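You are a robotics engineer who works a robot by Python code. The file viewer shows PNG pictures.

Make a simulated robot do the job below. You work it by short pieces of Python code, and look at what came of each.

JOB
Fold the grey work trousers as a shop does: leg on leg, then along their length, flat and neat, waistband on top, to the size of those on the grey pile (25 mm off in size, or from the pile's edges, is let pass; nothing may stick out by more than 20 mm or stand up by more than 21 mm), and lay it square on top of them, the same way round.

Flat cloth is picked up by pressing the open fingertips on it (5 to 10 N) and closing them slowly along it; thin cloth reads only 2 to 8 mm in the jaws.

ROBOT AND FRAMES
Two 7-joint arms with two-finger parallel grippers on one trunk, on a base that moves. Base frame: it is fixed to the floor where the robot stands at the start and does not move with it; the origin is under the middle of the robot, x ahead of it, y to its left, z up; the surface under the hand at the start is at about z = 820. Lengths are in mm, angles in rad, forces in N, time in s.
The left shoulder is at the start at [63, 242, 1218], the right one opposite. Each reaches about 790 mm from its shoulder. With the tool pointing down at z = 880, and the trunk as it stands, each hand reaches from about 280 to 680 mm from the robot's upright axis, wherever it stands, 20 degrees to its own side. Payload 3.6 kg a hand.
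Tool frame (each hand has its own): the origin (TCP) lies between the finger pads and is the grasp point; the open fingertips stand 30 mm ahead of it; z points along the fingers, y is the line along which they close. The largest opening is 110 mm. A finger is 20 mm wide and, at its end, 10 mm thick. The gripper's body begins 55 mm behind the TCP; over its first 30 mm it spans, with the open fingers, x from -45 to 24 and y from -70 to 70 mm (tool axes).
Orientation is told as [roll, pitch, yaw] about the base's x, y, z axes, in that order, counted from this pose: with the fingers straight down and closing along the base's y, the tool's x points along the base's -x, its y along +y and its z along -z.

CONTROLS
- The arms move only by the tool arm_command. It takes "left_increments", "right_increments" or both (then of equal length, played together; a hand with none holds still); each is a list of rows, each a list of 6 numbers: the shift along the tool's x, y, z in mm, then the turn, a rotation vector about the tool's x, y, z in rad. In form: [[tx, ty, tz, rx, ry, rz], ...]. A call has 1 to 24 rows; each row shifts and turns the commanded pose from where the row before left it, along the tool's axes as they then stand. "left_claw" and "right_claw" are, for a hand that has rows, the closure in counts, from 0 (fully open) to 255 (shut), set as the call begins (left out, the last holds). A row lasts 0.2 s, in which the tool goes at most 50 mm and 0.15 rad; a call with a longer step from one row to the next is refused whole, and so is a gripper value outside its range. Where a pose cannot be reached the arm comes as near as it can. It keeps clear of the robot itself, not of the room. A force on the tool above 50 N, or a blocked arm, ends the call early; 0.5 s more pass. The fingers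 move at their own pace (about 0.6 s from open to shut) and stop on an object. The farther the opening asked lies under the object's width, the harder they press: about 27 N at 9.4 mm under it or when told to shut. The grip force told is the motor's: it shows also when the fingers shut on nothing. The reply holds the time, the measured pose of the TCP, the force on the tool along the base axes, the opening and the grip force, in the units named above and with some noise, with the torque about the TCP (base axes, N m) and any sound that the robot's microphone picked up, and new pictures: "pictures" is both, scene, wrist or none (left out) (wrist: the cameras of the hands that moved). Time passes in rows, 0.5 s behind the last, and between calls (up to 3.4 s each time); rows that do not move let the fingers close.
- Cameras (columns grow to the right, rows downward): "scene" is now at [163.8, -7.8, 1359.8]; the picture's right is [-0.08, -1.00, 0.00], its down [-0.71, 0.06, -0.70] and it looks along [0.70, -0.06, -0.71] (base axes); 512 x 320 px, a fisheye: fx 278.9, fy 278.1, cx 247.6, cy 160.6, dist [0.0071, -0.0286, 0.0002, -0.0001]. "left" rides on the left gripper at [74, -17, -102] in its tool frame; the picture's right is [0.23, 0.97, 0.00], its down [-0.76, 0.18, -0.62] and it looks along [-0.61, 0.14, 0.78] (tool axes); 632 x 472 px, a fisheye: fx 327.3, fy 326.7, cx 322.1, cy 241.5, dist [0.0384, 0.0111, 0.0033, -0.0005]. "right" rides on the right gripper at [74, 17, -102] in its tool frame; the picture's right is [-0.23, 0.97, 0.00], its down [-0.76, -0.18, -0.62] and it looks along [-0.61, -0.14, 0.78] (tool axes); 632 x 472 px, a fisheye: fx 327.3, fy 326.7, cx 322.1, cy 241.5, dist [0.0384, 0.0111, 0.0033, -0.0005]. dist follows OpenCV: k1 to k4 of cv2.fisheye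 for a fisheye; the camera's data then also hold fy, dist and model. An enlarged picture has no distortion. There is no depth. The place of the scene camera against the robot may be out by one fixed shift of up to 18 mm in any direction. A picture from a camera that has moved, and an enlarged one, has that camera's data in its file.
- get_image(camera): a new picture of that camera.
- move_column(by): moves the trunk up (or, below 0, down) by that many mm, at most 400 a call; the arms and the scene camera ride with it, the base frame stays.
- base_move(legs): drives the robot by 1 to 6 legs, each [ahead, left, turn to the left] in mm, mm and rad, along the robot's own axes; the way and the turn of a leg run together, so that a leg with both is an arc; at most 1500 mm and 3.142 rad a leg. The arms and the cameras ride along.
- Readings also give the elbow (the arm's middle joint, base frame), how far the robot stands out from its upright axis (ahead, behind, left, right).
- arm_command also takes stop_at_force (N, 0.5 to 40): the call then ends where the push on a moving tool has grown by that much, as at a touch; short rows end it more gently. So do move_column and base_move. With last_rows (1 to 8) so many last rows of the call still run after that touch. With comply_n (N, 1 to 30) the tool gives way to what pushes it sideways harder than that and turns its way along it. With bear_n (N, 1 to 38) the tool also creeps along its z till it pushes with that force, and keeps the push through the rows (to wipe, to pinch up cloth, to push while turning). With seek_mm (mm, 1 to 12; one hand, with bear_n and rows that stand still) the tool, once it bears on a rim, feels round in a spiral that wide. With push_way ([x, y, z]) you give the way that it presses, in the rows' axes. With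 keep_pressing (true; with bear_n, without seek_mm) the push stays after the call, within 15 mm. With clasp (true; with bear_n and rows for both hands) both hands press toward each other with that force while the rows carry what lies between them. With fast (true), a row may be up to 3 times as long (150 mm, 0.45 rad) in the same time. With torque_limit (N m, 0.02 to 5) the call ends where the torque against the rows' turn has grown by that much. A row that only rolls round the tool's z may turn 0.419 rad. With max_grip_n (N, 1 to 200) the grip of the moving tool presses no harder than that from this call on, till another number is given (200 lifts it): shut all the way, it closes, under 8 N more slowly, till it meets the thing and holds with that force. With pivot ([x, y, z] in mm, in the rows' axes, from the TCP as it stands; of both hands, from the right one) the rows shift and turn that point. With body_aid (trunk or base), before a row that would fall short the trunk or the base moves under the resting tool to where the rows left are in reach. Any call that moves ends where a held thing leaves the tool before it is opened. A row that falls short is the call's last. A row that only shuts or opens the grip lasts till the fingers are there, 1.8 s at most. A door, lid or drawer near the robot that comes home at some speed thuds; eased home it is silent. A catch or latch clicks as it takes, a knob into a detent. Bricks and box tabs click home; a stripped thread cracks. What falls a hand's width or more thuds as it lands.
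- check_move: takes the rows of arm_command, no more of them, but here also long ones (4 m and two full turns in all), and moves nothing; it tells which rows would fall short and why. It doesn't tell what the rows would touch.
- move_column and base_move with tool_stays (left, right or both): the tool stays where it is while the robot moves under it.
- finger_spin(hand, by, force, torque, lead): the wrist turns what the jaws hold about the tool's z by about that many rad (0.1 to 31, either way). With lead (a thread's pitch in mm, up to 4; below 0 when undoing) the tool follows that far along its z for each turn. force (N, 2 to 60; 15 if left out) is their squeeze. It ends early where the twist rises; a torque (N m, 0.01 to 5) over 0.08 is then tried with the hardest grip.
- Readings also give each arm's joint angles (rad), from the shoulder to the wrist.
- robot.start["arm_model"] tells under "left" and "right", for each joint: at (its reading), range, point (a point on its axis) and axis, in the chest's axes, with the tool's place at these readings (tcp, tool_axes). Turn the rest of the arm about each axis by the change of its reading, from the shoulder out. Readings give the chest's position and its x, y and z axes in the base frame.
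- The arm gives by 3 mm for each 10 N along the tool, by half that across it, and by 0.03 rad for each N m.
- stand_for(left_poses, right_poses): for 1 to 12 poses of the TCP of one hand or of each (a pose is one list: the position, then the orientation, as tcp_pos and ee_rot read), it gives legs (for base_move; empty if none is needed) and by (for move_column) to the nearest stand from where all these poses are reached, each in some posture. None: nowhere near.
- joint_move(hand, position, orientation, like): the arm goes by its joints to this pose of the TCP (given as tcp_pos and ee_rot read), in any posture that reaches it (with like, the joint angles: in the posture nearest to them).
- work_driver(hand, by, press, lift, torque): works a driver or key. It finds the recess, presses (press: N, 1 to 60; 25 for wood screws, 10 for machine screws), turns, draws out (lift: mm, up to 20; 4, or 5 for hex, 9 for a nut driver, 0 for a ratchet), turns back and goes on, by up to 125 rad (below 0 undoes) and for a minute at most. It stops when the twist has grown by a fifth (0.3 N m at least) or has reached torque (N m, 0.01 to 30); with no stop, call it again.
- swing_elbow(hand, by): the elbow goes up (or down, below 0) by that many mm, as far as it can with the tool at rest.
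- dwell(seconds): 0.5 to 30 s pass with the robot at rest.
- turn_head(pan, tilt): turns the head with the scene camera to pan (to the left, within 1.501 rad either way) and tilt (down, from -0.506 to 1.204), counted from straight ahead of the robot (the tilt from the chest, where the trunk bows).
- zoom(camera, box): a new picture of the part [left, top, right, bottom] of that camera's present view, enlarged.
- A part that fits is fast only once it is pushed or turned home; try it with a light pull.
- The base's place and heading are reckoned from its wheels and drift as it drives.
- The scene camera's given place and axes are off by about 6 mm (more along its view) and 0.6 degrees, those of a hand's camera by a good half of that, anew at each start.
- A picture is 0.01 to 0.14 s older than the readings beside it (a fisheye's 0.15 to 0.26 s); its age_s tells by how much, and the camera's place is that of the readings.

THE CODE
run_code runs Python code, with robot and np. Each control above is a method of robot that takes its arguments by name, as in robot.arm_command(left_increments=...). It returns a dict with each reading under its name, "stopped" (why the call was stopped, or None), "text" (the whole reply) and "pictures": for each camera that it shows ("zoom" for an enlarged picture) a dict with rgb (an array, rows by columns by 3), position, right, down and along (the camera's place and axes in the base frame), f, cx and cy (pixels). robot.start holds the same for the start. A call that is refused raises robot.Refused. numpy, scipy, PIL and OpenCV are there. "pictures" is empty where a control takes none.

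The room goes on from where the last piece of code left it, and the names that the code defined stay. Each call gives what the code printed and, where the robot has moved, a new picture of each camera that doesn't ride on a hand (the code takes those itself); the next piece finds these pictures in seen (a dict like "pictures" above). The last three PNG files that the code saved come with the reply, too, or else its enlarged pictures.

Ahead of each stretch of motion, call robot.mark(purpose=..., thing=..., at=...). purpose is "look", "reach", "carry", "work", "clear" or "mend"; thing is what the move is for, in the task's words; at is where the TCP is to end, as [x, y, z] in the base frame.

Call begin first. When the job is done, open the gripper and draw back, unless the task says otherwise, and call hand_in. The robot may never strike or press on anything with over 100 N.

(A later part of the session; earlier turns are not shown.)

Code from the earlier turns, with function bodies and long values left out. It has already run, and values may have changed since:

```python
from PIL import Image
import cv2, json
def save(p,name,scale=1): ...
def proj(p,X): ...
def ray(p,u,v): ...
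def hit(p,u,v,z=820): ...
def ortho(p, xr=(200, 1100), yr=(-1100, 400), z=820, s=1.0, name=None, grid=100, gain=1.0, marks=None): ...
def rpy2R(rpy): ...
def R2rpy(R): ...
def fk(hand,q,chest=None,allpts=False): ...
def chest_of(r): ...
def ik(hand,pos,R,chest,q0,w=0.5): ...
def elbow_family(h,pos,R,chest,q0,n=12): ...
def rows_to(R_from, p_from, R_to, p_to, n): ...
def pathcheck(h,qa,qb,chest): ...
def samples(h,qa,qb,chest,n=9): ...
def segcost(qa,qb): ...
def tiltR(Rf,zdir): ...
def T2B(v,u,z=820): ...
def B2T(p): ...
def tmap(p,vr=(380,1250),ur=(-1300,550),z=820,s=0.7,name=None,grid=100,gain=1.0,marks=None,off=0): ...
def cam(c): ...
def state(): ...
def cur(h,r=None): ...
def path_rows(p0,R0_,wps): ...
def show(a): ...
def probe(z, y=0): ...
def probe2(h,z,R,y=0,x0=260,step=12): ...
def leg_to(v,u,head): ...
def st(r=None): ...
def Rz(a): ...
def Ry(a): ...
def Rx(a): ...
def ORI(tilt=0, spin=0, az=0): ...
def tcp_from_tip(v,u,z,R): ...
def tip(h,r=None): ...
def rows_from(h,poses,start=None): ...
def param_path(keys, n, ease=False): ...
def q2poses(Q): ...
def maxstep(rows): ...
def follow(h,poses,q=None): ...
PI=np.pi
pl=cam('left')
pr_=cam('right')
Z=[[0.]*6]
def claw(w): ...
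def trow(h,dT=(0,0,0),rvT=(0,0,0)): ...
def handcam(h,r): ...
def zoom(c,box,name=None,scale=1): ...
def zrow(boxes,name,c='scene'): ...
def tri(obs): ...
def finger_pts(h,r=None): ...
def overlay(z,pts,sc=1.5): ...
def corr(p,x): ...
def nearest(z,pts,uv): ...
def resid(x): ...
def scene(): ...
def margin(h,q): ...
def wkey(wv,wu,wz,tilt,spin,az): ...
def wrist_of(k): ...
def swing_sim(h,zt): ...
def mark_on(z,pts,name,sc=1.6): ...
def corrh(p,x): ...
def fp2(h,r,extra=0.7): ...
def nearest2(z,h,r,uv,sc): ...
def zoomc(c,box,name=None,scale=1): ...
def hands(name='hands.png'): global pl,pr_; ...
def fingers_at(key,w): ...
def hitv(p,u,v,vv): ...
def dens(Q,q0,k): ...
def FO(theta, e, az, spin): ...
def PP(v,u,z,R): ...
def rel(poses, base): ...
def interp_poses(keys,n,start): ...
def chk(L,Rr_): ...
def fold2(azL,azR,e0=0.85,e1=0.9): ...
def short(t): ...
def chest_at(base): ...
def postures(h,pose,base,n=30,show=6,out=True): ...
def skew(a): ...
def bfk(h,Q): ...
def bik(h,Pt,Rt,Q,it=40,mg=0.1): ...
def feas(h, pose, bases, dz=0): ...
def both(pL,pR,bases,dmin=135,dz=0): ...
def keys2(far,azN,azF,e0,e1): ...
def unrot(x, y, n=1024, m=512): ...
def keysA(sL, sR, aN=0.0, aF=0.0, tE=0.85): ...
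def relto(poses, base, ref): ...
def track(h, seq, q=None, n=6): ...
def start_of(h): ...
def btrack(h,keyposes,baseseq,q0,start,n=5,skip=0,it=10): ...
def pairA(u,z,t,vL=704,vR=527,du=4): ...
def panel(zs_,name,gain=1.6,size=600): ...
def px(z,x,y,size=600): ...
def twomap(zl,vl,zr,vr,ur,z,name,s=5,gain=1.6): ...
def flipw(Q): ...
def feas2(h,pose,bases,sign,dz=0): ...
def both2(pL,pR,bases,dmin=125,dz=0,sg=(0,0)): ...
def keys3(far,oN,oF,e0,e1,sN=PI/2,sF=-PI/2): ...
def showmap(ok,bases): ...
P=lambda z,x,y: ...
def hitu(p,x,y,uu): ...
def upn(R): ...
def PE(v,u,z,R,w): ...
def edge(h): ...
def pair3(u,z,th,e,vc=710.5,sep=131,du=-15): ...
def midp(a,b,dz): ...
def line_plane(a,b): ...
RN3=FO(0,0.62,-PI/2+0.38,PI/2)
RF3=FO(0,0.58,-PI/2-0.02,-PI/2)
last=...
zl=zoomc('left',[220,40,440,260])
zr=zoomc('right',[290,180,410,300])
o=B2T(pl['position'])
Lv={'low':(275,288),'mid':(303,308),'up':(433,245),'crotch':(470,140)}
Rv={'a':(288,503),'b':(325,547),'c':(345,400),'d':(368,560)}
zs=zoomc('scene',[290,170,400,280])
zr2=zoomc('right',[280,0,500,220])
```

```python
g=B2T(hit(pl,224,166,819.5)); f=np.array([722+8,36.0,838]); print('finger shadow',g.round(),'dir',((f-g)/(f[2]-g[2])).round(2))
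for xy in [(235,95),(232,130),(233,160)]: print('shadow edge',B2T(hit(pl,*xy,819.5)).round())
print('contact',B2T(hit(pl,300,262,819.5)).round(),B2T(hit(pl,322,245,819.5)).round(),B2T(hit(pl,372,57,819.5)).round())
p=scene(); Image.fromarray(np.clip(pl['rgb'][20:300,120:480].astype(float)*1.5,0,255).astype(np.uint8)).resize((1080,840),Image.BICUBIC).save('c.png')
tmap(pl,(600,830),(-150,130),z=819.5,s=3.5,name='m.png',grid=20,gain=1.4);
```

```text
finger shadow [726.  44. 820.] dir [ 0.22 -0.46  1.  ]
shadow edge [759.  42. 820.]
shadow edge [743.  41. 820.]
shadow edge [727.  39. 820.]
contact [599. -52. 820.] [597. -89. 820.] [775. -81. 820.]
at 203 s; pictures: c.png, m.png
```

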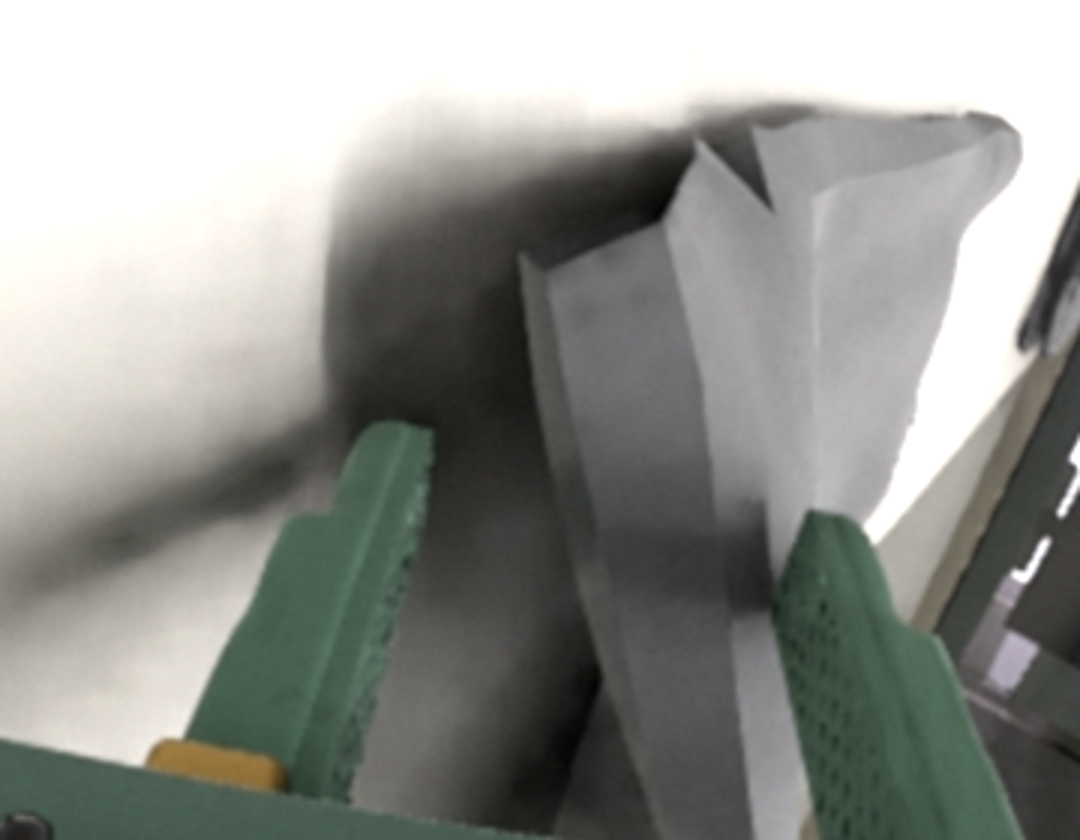

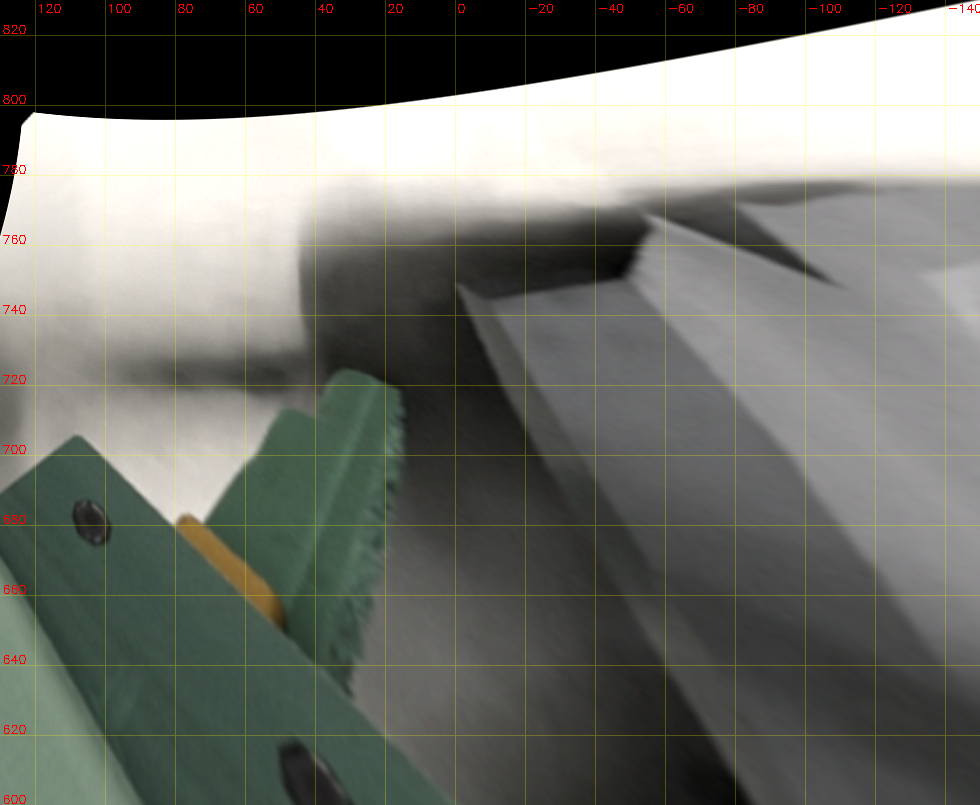

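```python
kL=[PE(708,28,841,RF3,70),PE(703,0,836,RF3,70),PE(702,-26,829.5,RF3,70)]
Ll=interp_poses(kL,7,cur('left')); t=chk(Ll,None); print(short(t)[:300])
if 'every row' in t:
    robot.mark(purpose='reach',thing='closed fold of the folded trousers (deep grip)',at=kL[-1][0].tolist())
    last=robot.arm_command(left_increments=rows_from('left',Ll)+Z,left_claw=claw(70)); st(); print(edge('left')); hands()
```

```text
every row is in reach
t 204.9 stopped None base [168. 158.] -0.113 chest z 1139.9
  left [702.  -20.9 875.3] F [0.4, 0.1, 0.3] T [0.01, 0.02, -0.04] w 69.6 g 0.0 q [1.096, 0.112, -1.025, 1.278, -2.021, 1.063, 0.541] el [537. 374. 954.]
  right [605.3   9.3 922.4] F [-0.7, 0.2, -2.4] T [-0.14, -0.06, 0.03] w 8.9 g 12.5 q [2.037, -0.058, -2.168, 1.829, 2.318, -2.332, 2.173] el [ 535.  -81. 1204.]
[702.  -27.2 829.8]
at 205 s; pictures: scene, hands.png
```

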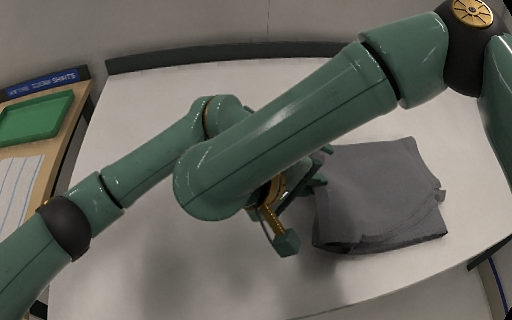

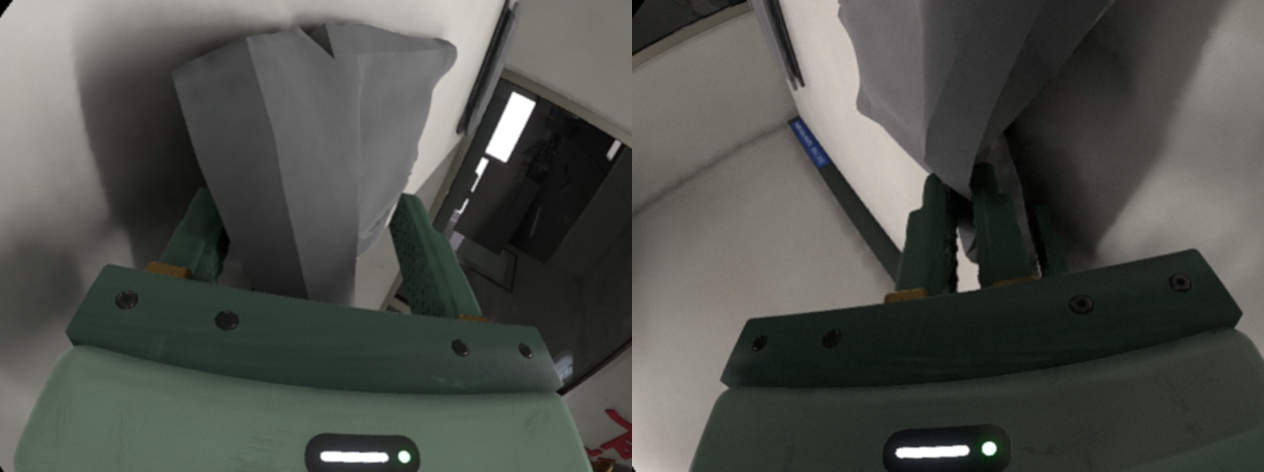

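```python
zl2=zoomc('left',[150,10,450,310]); panel([zl2],'zz.png',gain=2.0,size=900)
print('mid',tri([P(zl,303,308),(pl,172.5,72)]),'up',tri([P(zl,433,245),(pl,246,38)]),'crotch',tri([P(zl,470,140),(pl,299,28)]))
def inplane(view,xy,a,b):
    n,o=line_plane(a,b); d=ray(view,*xy); s=(o-view['position'])@n/(d@n); return view['position']+s*d
p_,R=cur('left'); T_=p_+30*R[:,2]
for nm,xy,a,b in [('nose',(205,190),P(zl,315,420),P(zl,385,760)),('nose',(228,240),P(zl,315,420),P(zl,385,760)),('nose',(250,285),P(zl,315,420),P(zl,385,760)),('upper',(280,170),P(zl,470,440),P(zl,503,780)),('upper',(298,250),P(zl,470,440),P(zl,503,780)),('upper',(305,292),P(zl,470,440),P(zl,503,780))]:
    X=inplane(pl,xy,a,b); print(nm,B2T(X).round(),'tool',(R.T@(X-T_)).round())
```

```text
mid (array([757.4,  22. , 840.8]), array([1.1, 1.1])) up (array([766.6,   5.7, 849. ]), array([1.4, 1.4])) crotch (array([767.8, -63. , 815.5]), array([0.3, 0.3]))
nose [726.  18. 851.] tool [ 23. -42. -49.]
nose [707.  13. 856.] tool [  4. -34. -48.]
nose [686.   7. 863.] tool [-17. -25. -46.]
upper [731.  -2. 863.] tool [ 29. -21. -40.]
upper [704.  -4. 874.] tool [  2. -11. -44.]
upper [691.  -1. 882.] tool [-12.  -5. -50.]
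at 205 s; pictures: zz.png
```

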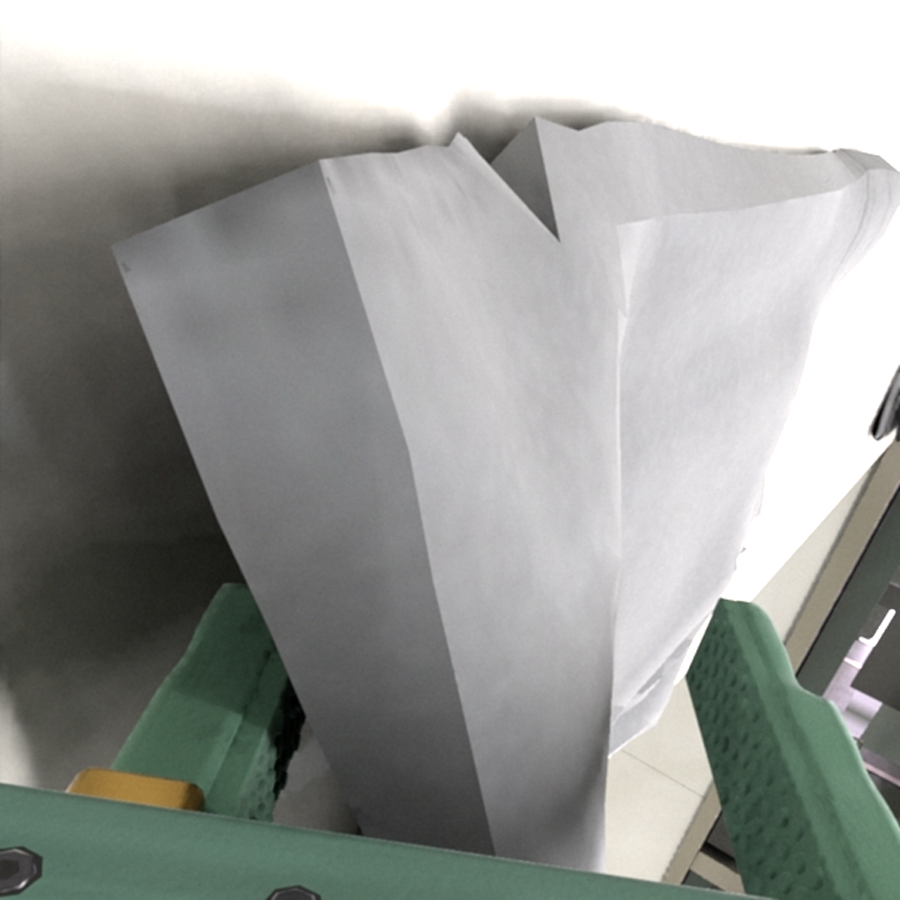

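```python
RF4=FO(0,0.52,-PI/2-0.02,-PI/2)
t0_=tip('right'); Rr=interp_poses([PP(t0_[0]+2,t0_[1]+6,t0_[2]+16,RN3)],3,cur('right')); Rr+=[Rr[-1]]*2
Ll=[PE(702,-26,828,RF3,69.6)]+interp_poses([PE(700,-38,827.8,RF4,69.6)],3,PE(702,-26,828,RF3,69.6)); Ll+=[Ll[-1]]
t=chk(Ll,Rr); print(short(t)[:300])
if 'every row' in t:
    zprev=zl2
    last=robot.arm_command(left_increments=rows_from('left',Ll),right_increments=rows_from('right',Rr)); st(); print(edge('left'),tip('right')); hands()
    p_,R=cur('left'); T_=p_+30*R[:,2]
    im=pl['rgb'].copy(); im=cv2.resize(np.clip(im.astype(float)*1.5,0,255).astype(np.uint8),None,fx=2,fy=2,interpolation=cv2.INTER_CUBIC)
    for d in (40,50,60,70):
        for y in (-35,-20,0):
            for x in (10,):
                u_,v_=proj(pl,T_+R@np.array([x,y,-d]))*2; cv2.circle(im,(int(u_),int(v_)),3,(255,0,255),1)
                if y==-35: cv2.putText(im,str(d),(int(u_)-28,int(v_)),cv2.FONT_HERSHEY_SIMPLEX,0.5,(255,255,0),1)
    Image.fromarray(im).save('c.png')
```

```text
every row is in reach
t 206.2 stopped None base [168. 158.] -0.113 chest z 1139.9
  left [699.8 -29.2 872.5] F [0.6, 0.3, 0.4] T [0.01, 0.03, -0.06] w 69.6 g 0.1 q [1.063, 0.091, -0.998, 1.255, -1.988, 1.023, 0.504] el [530. 368. 946.]
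  right [607.1  15.3 938.3] F [-0.5, 0.5, -2.9] T [-0.18, -0.03, -0.01] w 8.9 g 12.9 q [2.08, -0.068, -2.15, 1.824, 2.356, -2.332, 2.152] el [ 530.  -77. 1217.]
[699.5 -37.9 827.4] [616.1913464   -7.38171077 920.89838192]
at 206 s; pictures: scene, hands.png, c.png
```

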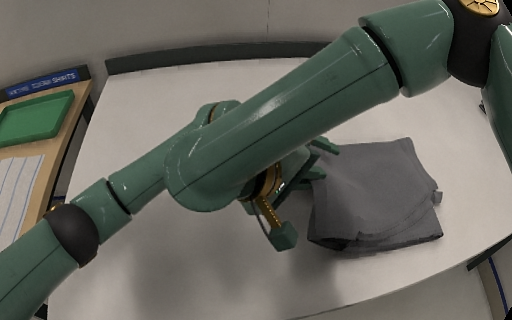

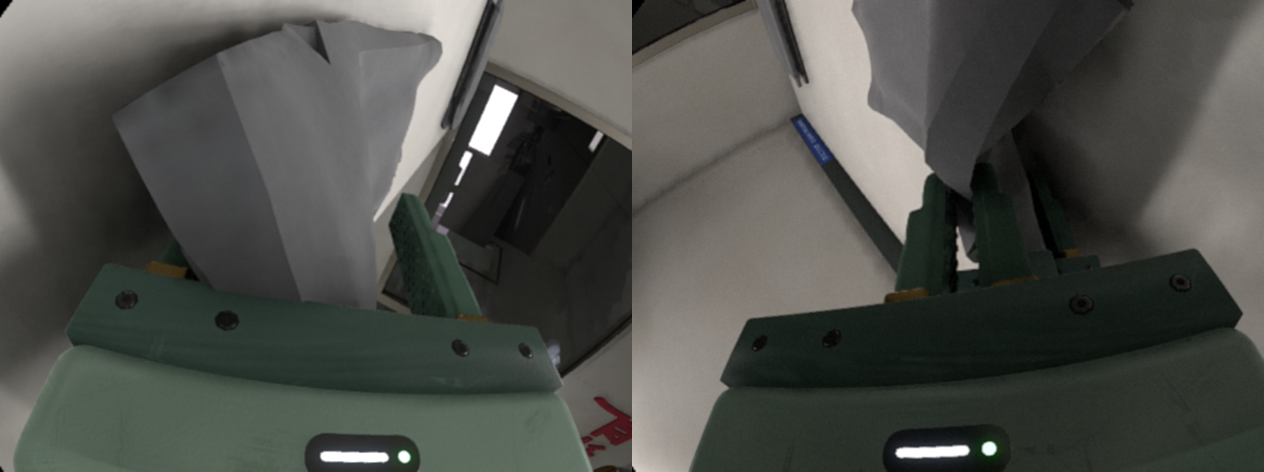

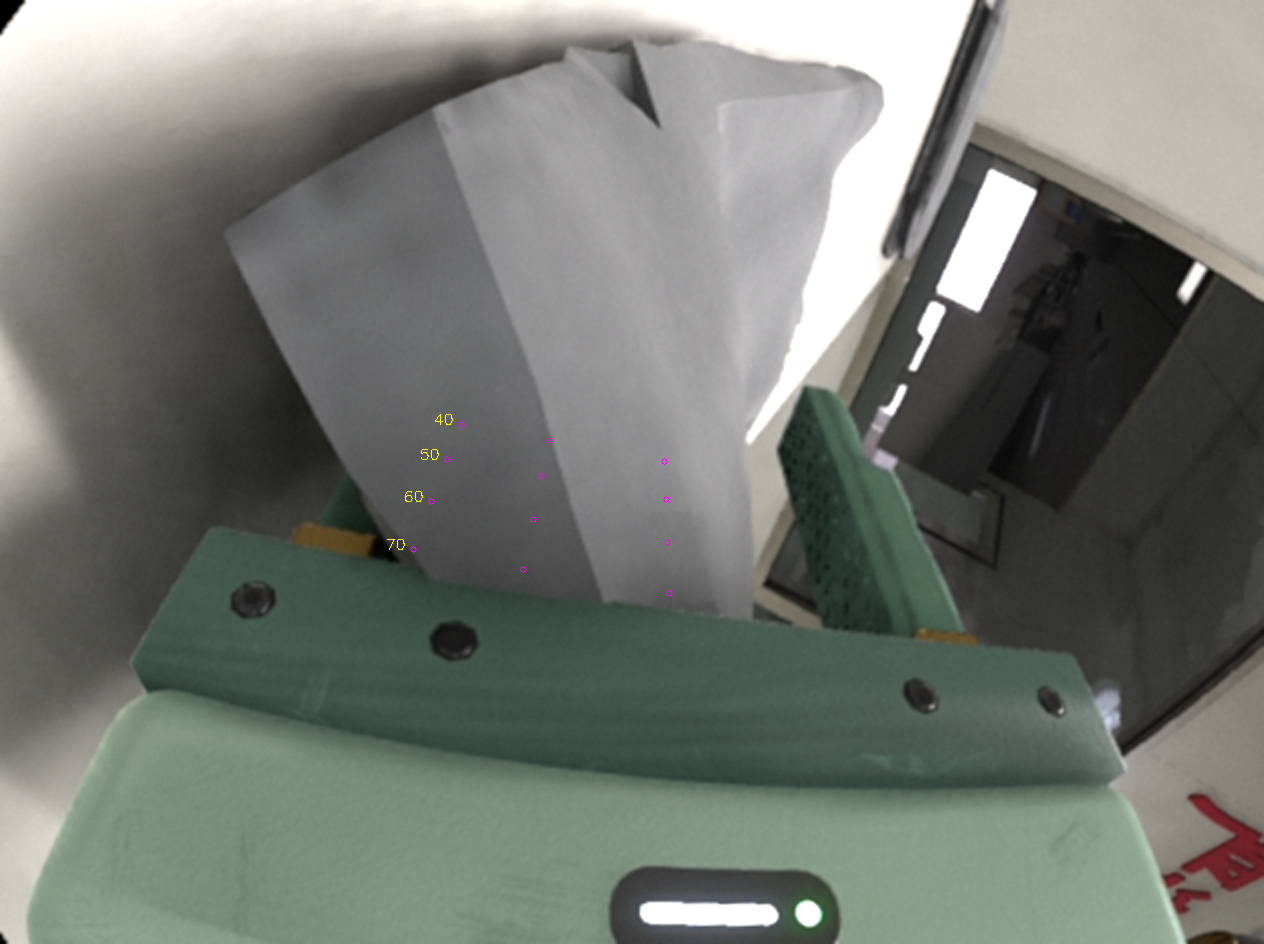

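```python
robot.mark(purpose='carry',thing='folded trousers (deep grip at the closed fold)',at=(cur('left')[0]+T2B(0,12,28)).tolist())
last=robot.arm_command(left_increments=Z*3+[trow('left',(1,4,10))]*3+Z,left_claw=255); st(); print(tip('left'),tip('right')); hands()
```

```text
t 208.7 stopped None base [168. 158.] -0.113 chest z 1139.9
  left [702.9 -17.5 902.2] F [-1.5, -1.8, -2.1] T [-0.05, -0.1, 0.06] w 10.9 g 25.1 q [1.103, 0.138, -0.993, 1.34, -2.007, 1.059, 0.576] el [539. 382. 957.]
  right [607.6  16.1 938.7] F [0.9, 2.4, -0.8] T [-0.19, -0.13, 0.09] w 8.6 g 12.1 q [2.082, -0.072, -2.15, 1.82, 2.358, -2.328, 2.154] el [ 530.  -76. 1218.]
[702.707721   -43.48973969 887.19505533] [616.6638284   -6.48984117 921.24954222]
at 209 s; pictures: scene, hands.png
```

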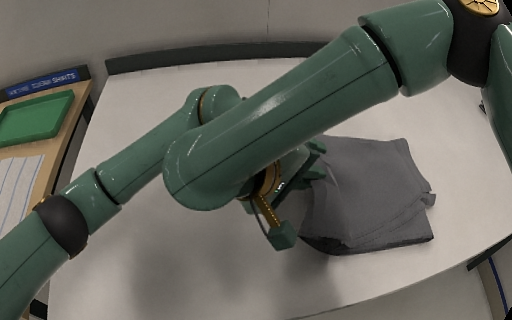

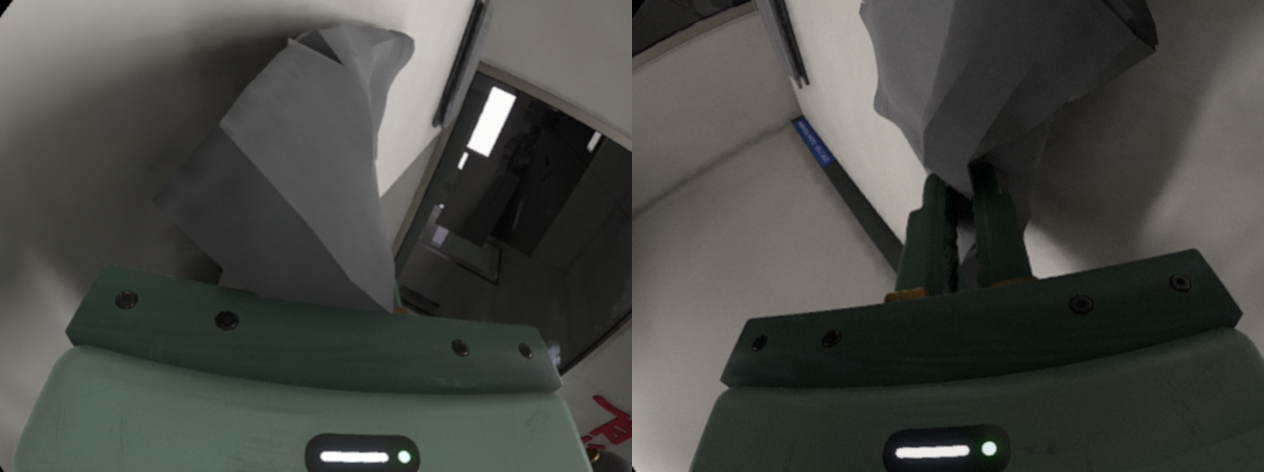

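```python
RN4=FO(0,0.58,-PI/2+0.2,PI/2)
p0,R0_=cur('right')
kR=[(p0,R0_),(p0-22*R0_[:,2]+np.array([0,0,-8]),R0_),PE(585,55,868,RN3,70),PE(572,48,843,RN4,70)]
Rr=[kR[0]]+interp_poses(kR[1:],9,kR[0]); t=chk(None,Rr+[PE(572,-25,828,RN4,70)]); print(short(t)[:300],maxstep(rows_from('right',Rr)))
if 'every row' in t:
    robot.mark(purpose='reach',thing='closed fold of the folded trousers (deep grip)',at=PE(572,-25,828,RN4,70)[0].tolist())
    last=robot.arm_command(right_increments=rows_from('right',Rr)+Z,right_claw=claw(70)); st(); print(edge('right')); hands(); zs=zoomc('scene',[250,110,470,300],'z1.png',1.8)
```

```text
every row is in reach (np.float64(13.7), np.float64(0.041))
t 211.7 stopped None base [168. 158.] -0.113 chest z 1139.2
  left [702.9 -17.4 902.4] F [0.2, -0.4, -1.3] T [-0.05, -0.05, -0.04] w 10.9 g 25.2 q [1.105, 0.138, -0.993, 1.34, -2.004, 1.063, 0.572] el [539. 382. 956.]
  right [570.8  52.8 888.8] F [-0.2, 1.1, -0.8] T [-0.19, -0.01, 0.02] w 70.0 g 0.0 q [2.004, -0.302, -2.262, 1.635, 2.531, -2.257, 2.286] el [ 527.   -7. 1186.]
[571.7  47.1 843.1]
at 212 s; pictures: scene, hands.png, z1.png
```

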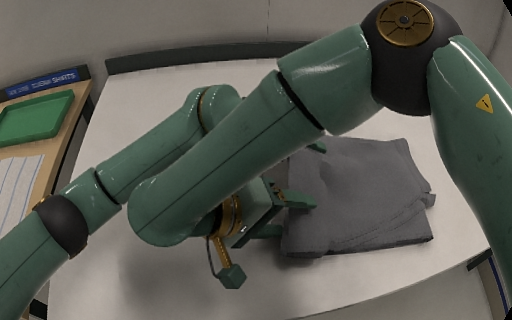

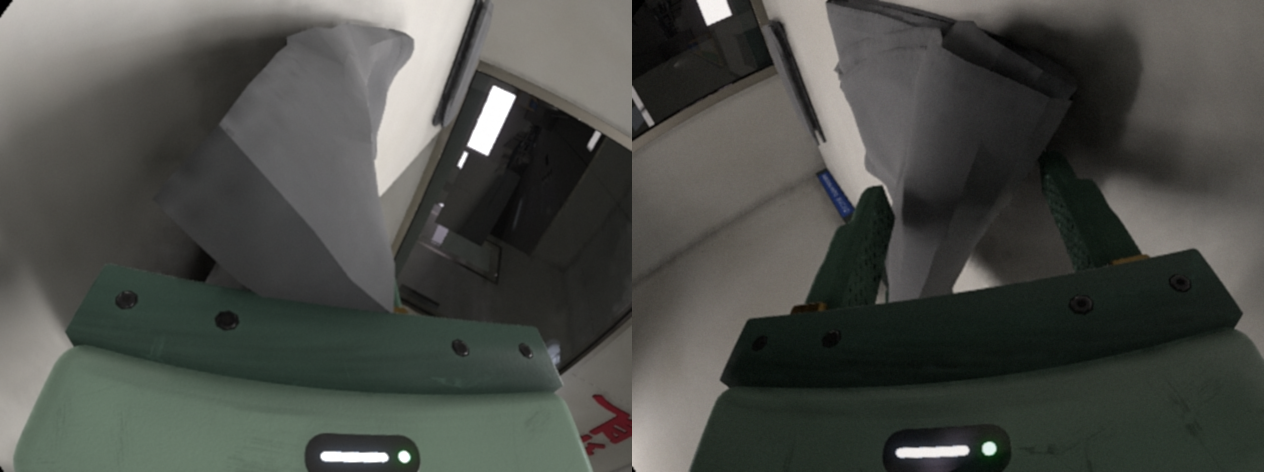

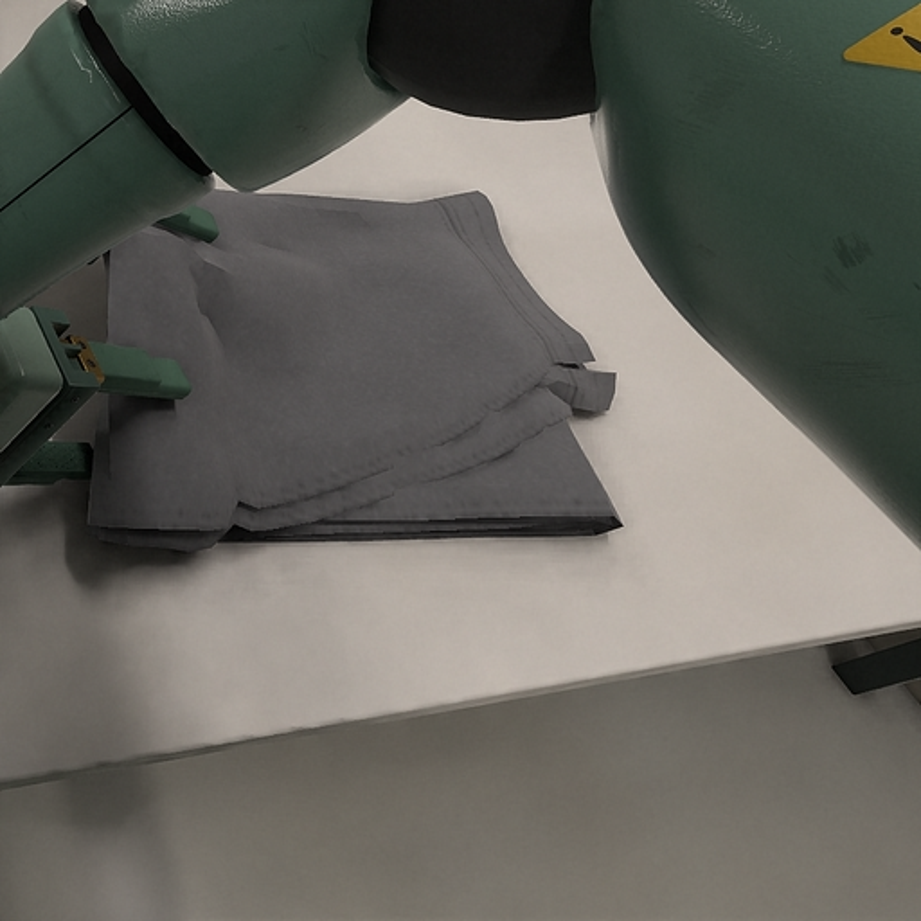

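```python
zr=zoomc('right',[260,10,480,230]); zs=zoomc('scene',[260,195,340,275]); panel([zr,zs],'zz.png',gain=2.2,size=800)
print(B2T(zr['position']))
```

```text
[482.15216804 128.73075546 933.88997108]
at 212 s; pictures: zz.png
```

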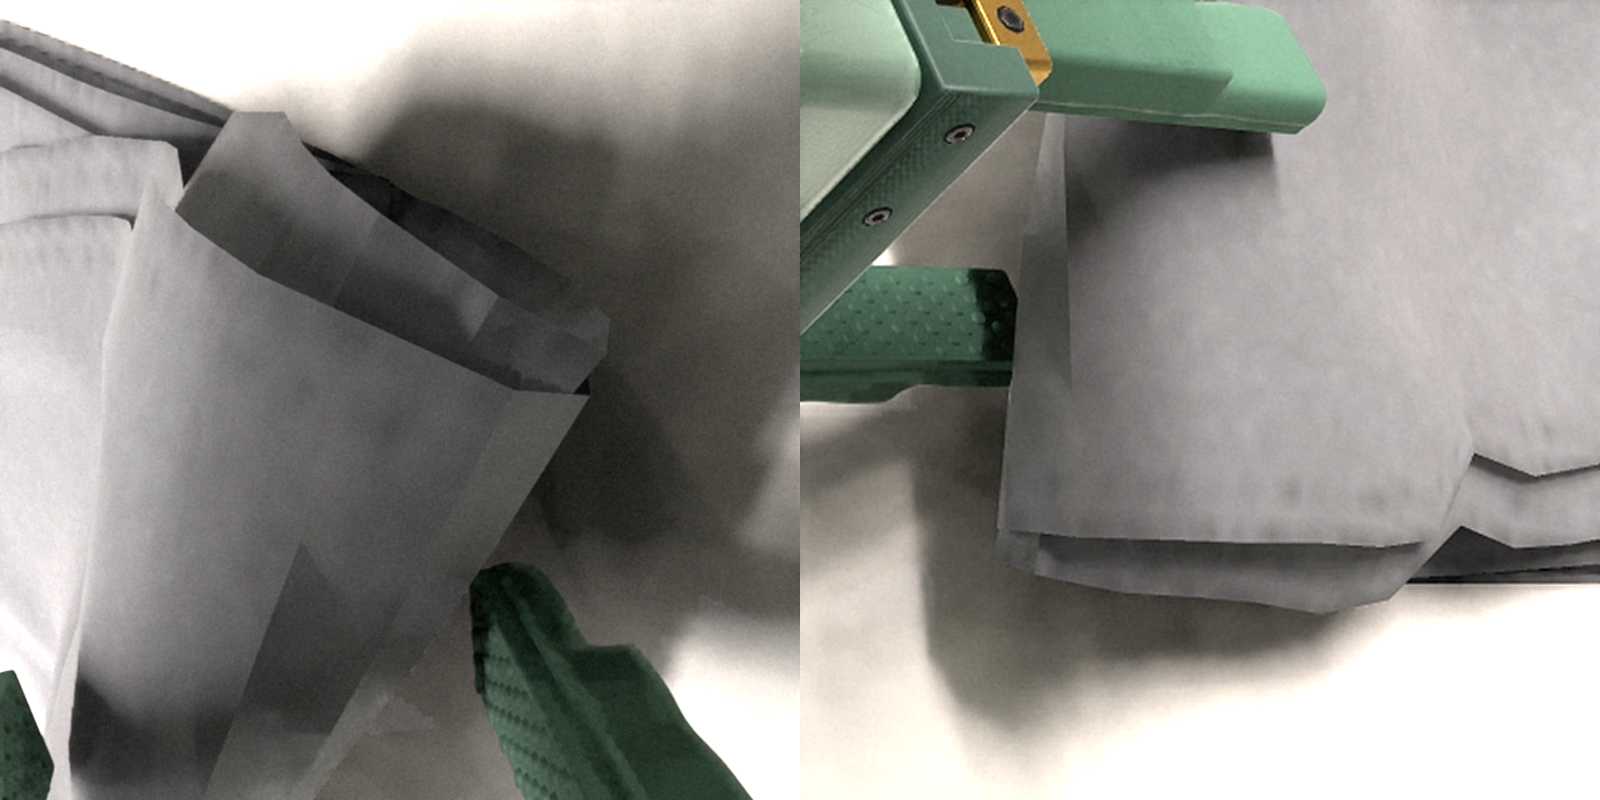

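```python
print('nose outer',tri([P(zr,588,395),P(zs,199,528)]),'up',tri([P(zr,515,390),P(zs,232,533)]),'kink',tri([P(zr,302,542),P(zs,272,388)]),'inner leg corner',tri([P(zr,608,320),P(zs,236,576)]),tri([P(zr,605,350),P(zs,212,567)]))
print('side',tri([P(zr,177,210),P(zs,625,542)]),tri([P(zr,283,113),P(zs,522,613)]))
n,o=line_plane(P(zs,199,528),P(zs,246,120))
for xy in [(588,395),(500,530),(400,670),(330,760)]:
    d=ray(*P(zr,*xy)); s=(o-zr['position'])@n/(d@n); print('nose',B2T(zr['position']+s*d).round())
p=scene(); tmap(p,(470,830),(-400,80),s=2.2,name='m.png',gain=1.7,z=838,grid=50);
```

```text
nose outer (array([533. ,  60.9, 841.9]), array([1.5, 1.5])) up (array([529.6,  57.1, 849.8]), array([0.3, 0.3])) kink (array([542.6,  49.6, 875.1]), array([1.7, 1.7])) inner leg corner (array([528.3,  54.4, 831.9]), array([0.7, 0.7])) (array([528.2,  59.6, 838.5]), array([0.4, 0.4]))
side (array([520.9, -10.6, 850.5]), array([0.3, 0.3])) (array([510.4,   9.5, 845.6]), array([1.7, 1.7]))
nose [530.  63. 844.]
nose [546.  58. 851.]
nose [565.  53. 862.]
nose [579.  49. 871.]
at 212 s; pictures: m.png
```

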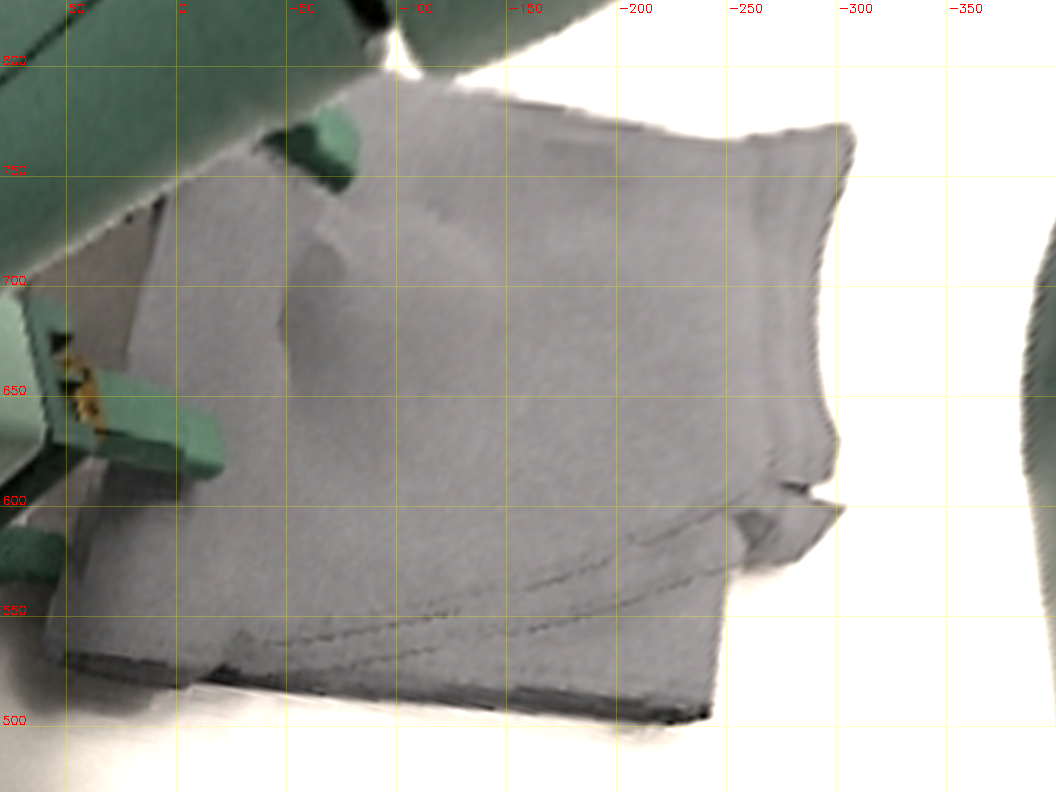

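```python
RN5=FO(0,0.52,-PI/2+0.1,PI/2)
t0_=tip('left'); Ll=interp_poses([PP(t0_[0],t0_[1]+3,t0_[2]+14,RF4)],3,cur('left')); Ll+=[Ll[-1]]*4
kR=[PE(582,35,835,RN4,70),PE(587,10,829,RN5,70),PE(589,-6,828,RN5,70)]
Rr=interp_poses(kR,6,cur('right')); Rr+=[Rr[-1]]
t=chk(Ll,Rr); print(short(t)[:300])
def depthmarks(h,name):
    pic=pl if h=='left' else pr_; p_,R=cur(h); T_=p_+30*R[:,2]; sg=np.sign(upn(R)@R[:,1]); w=last[h+'_width']/2
    im=cv2.resize(np.clip(pic['rgb'].astype(float)*1.5,0,255).astype(np.uint8),None,fx=2,fy=2,interpolation=cv2.INTER_CUBIC)
    for d in (40,50,60,70):
        for y in (-w,-w+15,0):
            u_,v_=proj(pic,T_+R@np.array([10,sg*y,-d]))*2; cv2.circle(im,(int(u_),int(v_)),3,(255,0,255),-1)
            if y==-w: cv2.putText(im,str(d),(int(u_)+6,int(v_)),cv2.FONT_HERSHEY_SIMPLEX,0.5,(255,255,0),1)
    Image.fromarray(im).save(name)
if 'every row' in t:
    last=robot.arm_command(left_increments=rows_from('left',Ll),right_increments=rows_from('right',Rr)); st(); print(tip('left'),edge('right')); hands(); depthmarks('right','c.png'); zs=zoomc('scene',[260,170,370,280],'z1.png',1.5)
```

```text
every row is in reach
t 213.6 stopped None base [168. 158.] -0.113 chest z 1138.7
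  left [703.2 -14.3 916.8] F [0.1, -0.5, -1.4] T [-0.05, -0.07, -0.02] w 10.9 g 24.7 q [1.129, 0.148, -0.988, 1.361, -1.995, 1.091, 0.586] el [544. 385. 962.]
  right [587.9   3.1 873.3] F [-0.5, 1.1, -1.2] T [-0.19, -0.02, 0.07] w 70.0 g 0.1 q [1.934, -0.194, -2.32, 1.613, 2.508, -2.332, 2.342] el [ 537.  -42. 1166.]
[702.56408331 -40.35831759 901.89896577] [588.9  -5.5 828. ]
at 214 s; pictures: scene, hands.png, c.png, z1.png
```

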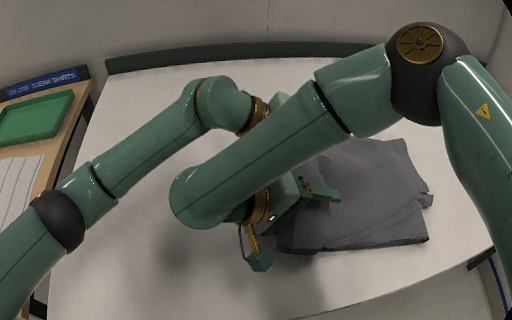

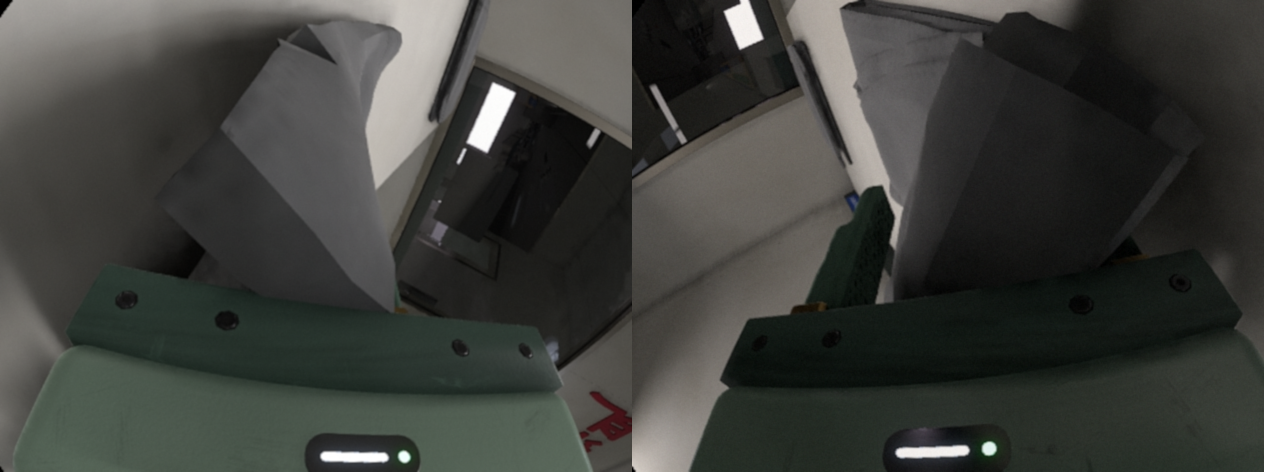

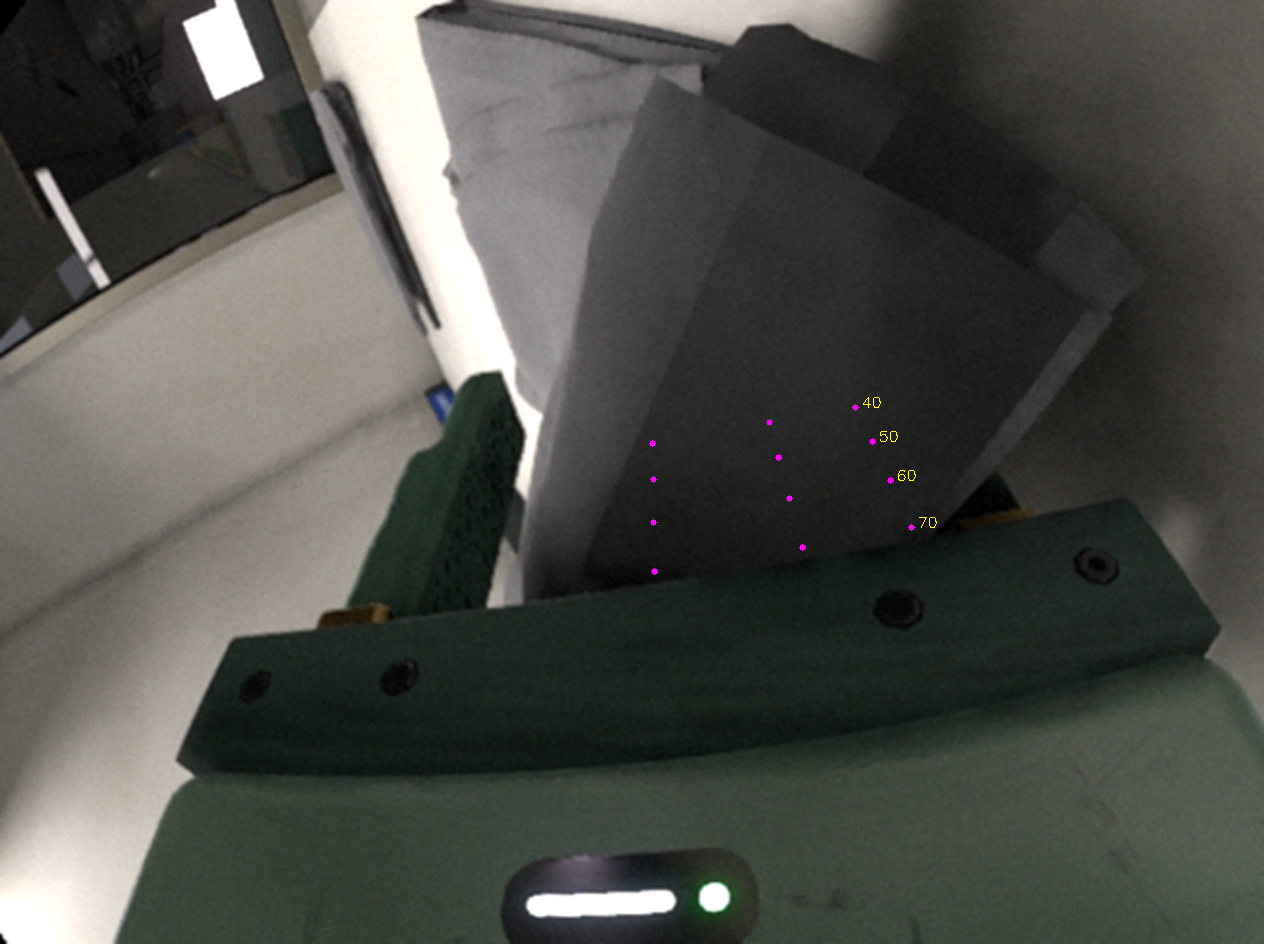

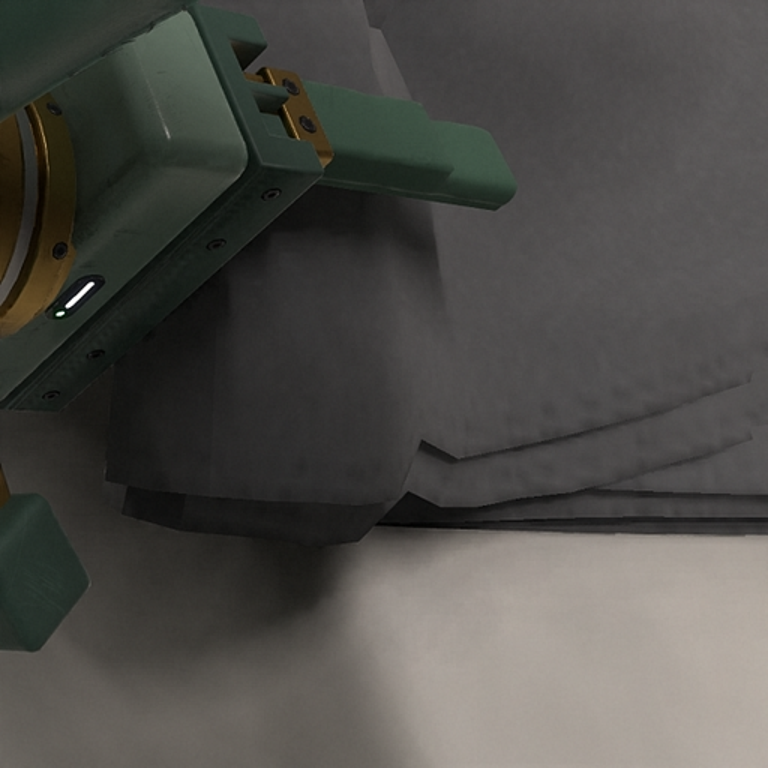

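```python
robot.mark(purpose='carry',thing='folded trousers',at=PP(583,-33,902,RN5)[0].tolist())
last=robot.arm_command(right_increments=Z*3,right_claw=255); st(); print(tip('right'))
if last['right_width']>7:
    Rr=interp_poses([PP(586,-28,885,RN5),PP(582,-34,902,RN5)],4,cur('right'))
    last=robot.arm_command(right_increments=rows_from('right',Rr)+Z*2); st(); print(tip('left'),tip('right'))
hands(); zs=zoomc('scene',[250,110,470,300],'z1.png',1.8)
```

```text
t 214.9 stopped None base [168. 158.] -0.113 chest z 1138.7
  left [702.7 -14.3 916.4] F [-1.6, 0.7, -3.0] T [-0.08, -0.12, -0.06] w 10.9 g 24.9 q [1.127, 0.148, -0.988, 1.363, -1.997, 1.089, 0.586] el [543. 384. 962.]
  right [588.2   2.8 873.6] F [1.4, 0.3, 0.4] T [-0.2, 0.02, 0.05] w 14.9 g 27.1 q [1.936, -0.195, -2.321, 1.613, 2.506, -2.328, 2.344] el [ 538.  -42. 1167.]
[591.03760041 -23.08620336 858.75136751]
t 216.3 stopped None base [168. 158.] -0.113 chest z 1139.6
  left [703.3 -13.9 916.9] F [0.7, 0.6, 0.1] T [0.02, 0.0, -0.08] w 10.9 g 25.2 q [1.127, 0.148, -0.988, 1.358, -1.991, 1.093, 0.583] el [543. 384. 963.]
  right [579.9  -7.9 916.2] F [-0.5, 0.0, -3.0] T [-0.17, 0.08, 0.02] w 14.5 g 26.9 q [2.061, -0.147, -2.285, 1.731, 2.592, -2.34, 2.351] el [ 532.  -55. 1207.]
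[702.53930944 -39.88691151 901.94721968] [582.30999536 -33.75224738 901.24704025]
at 216 s; pictures: scene, hands.png, z1.png
```

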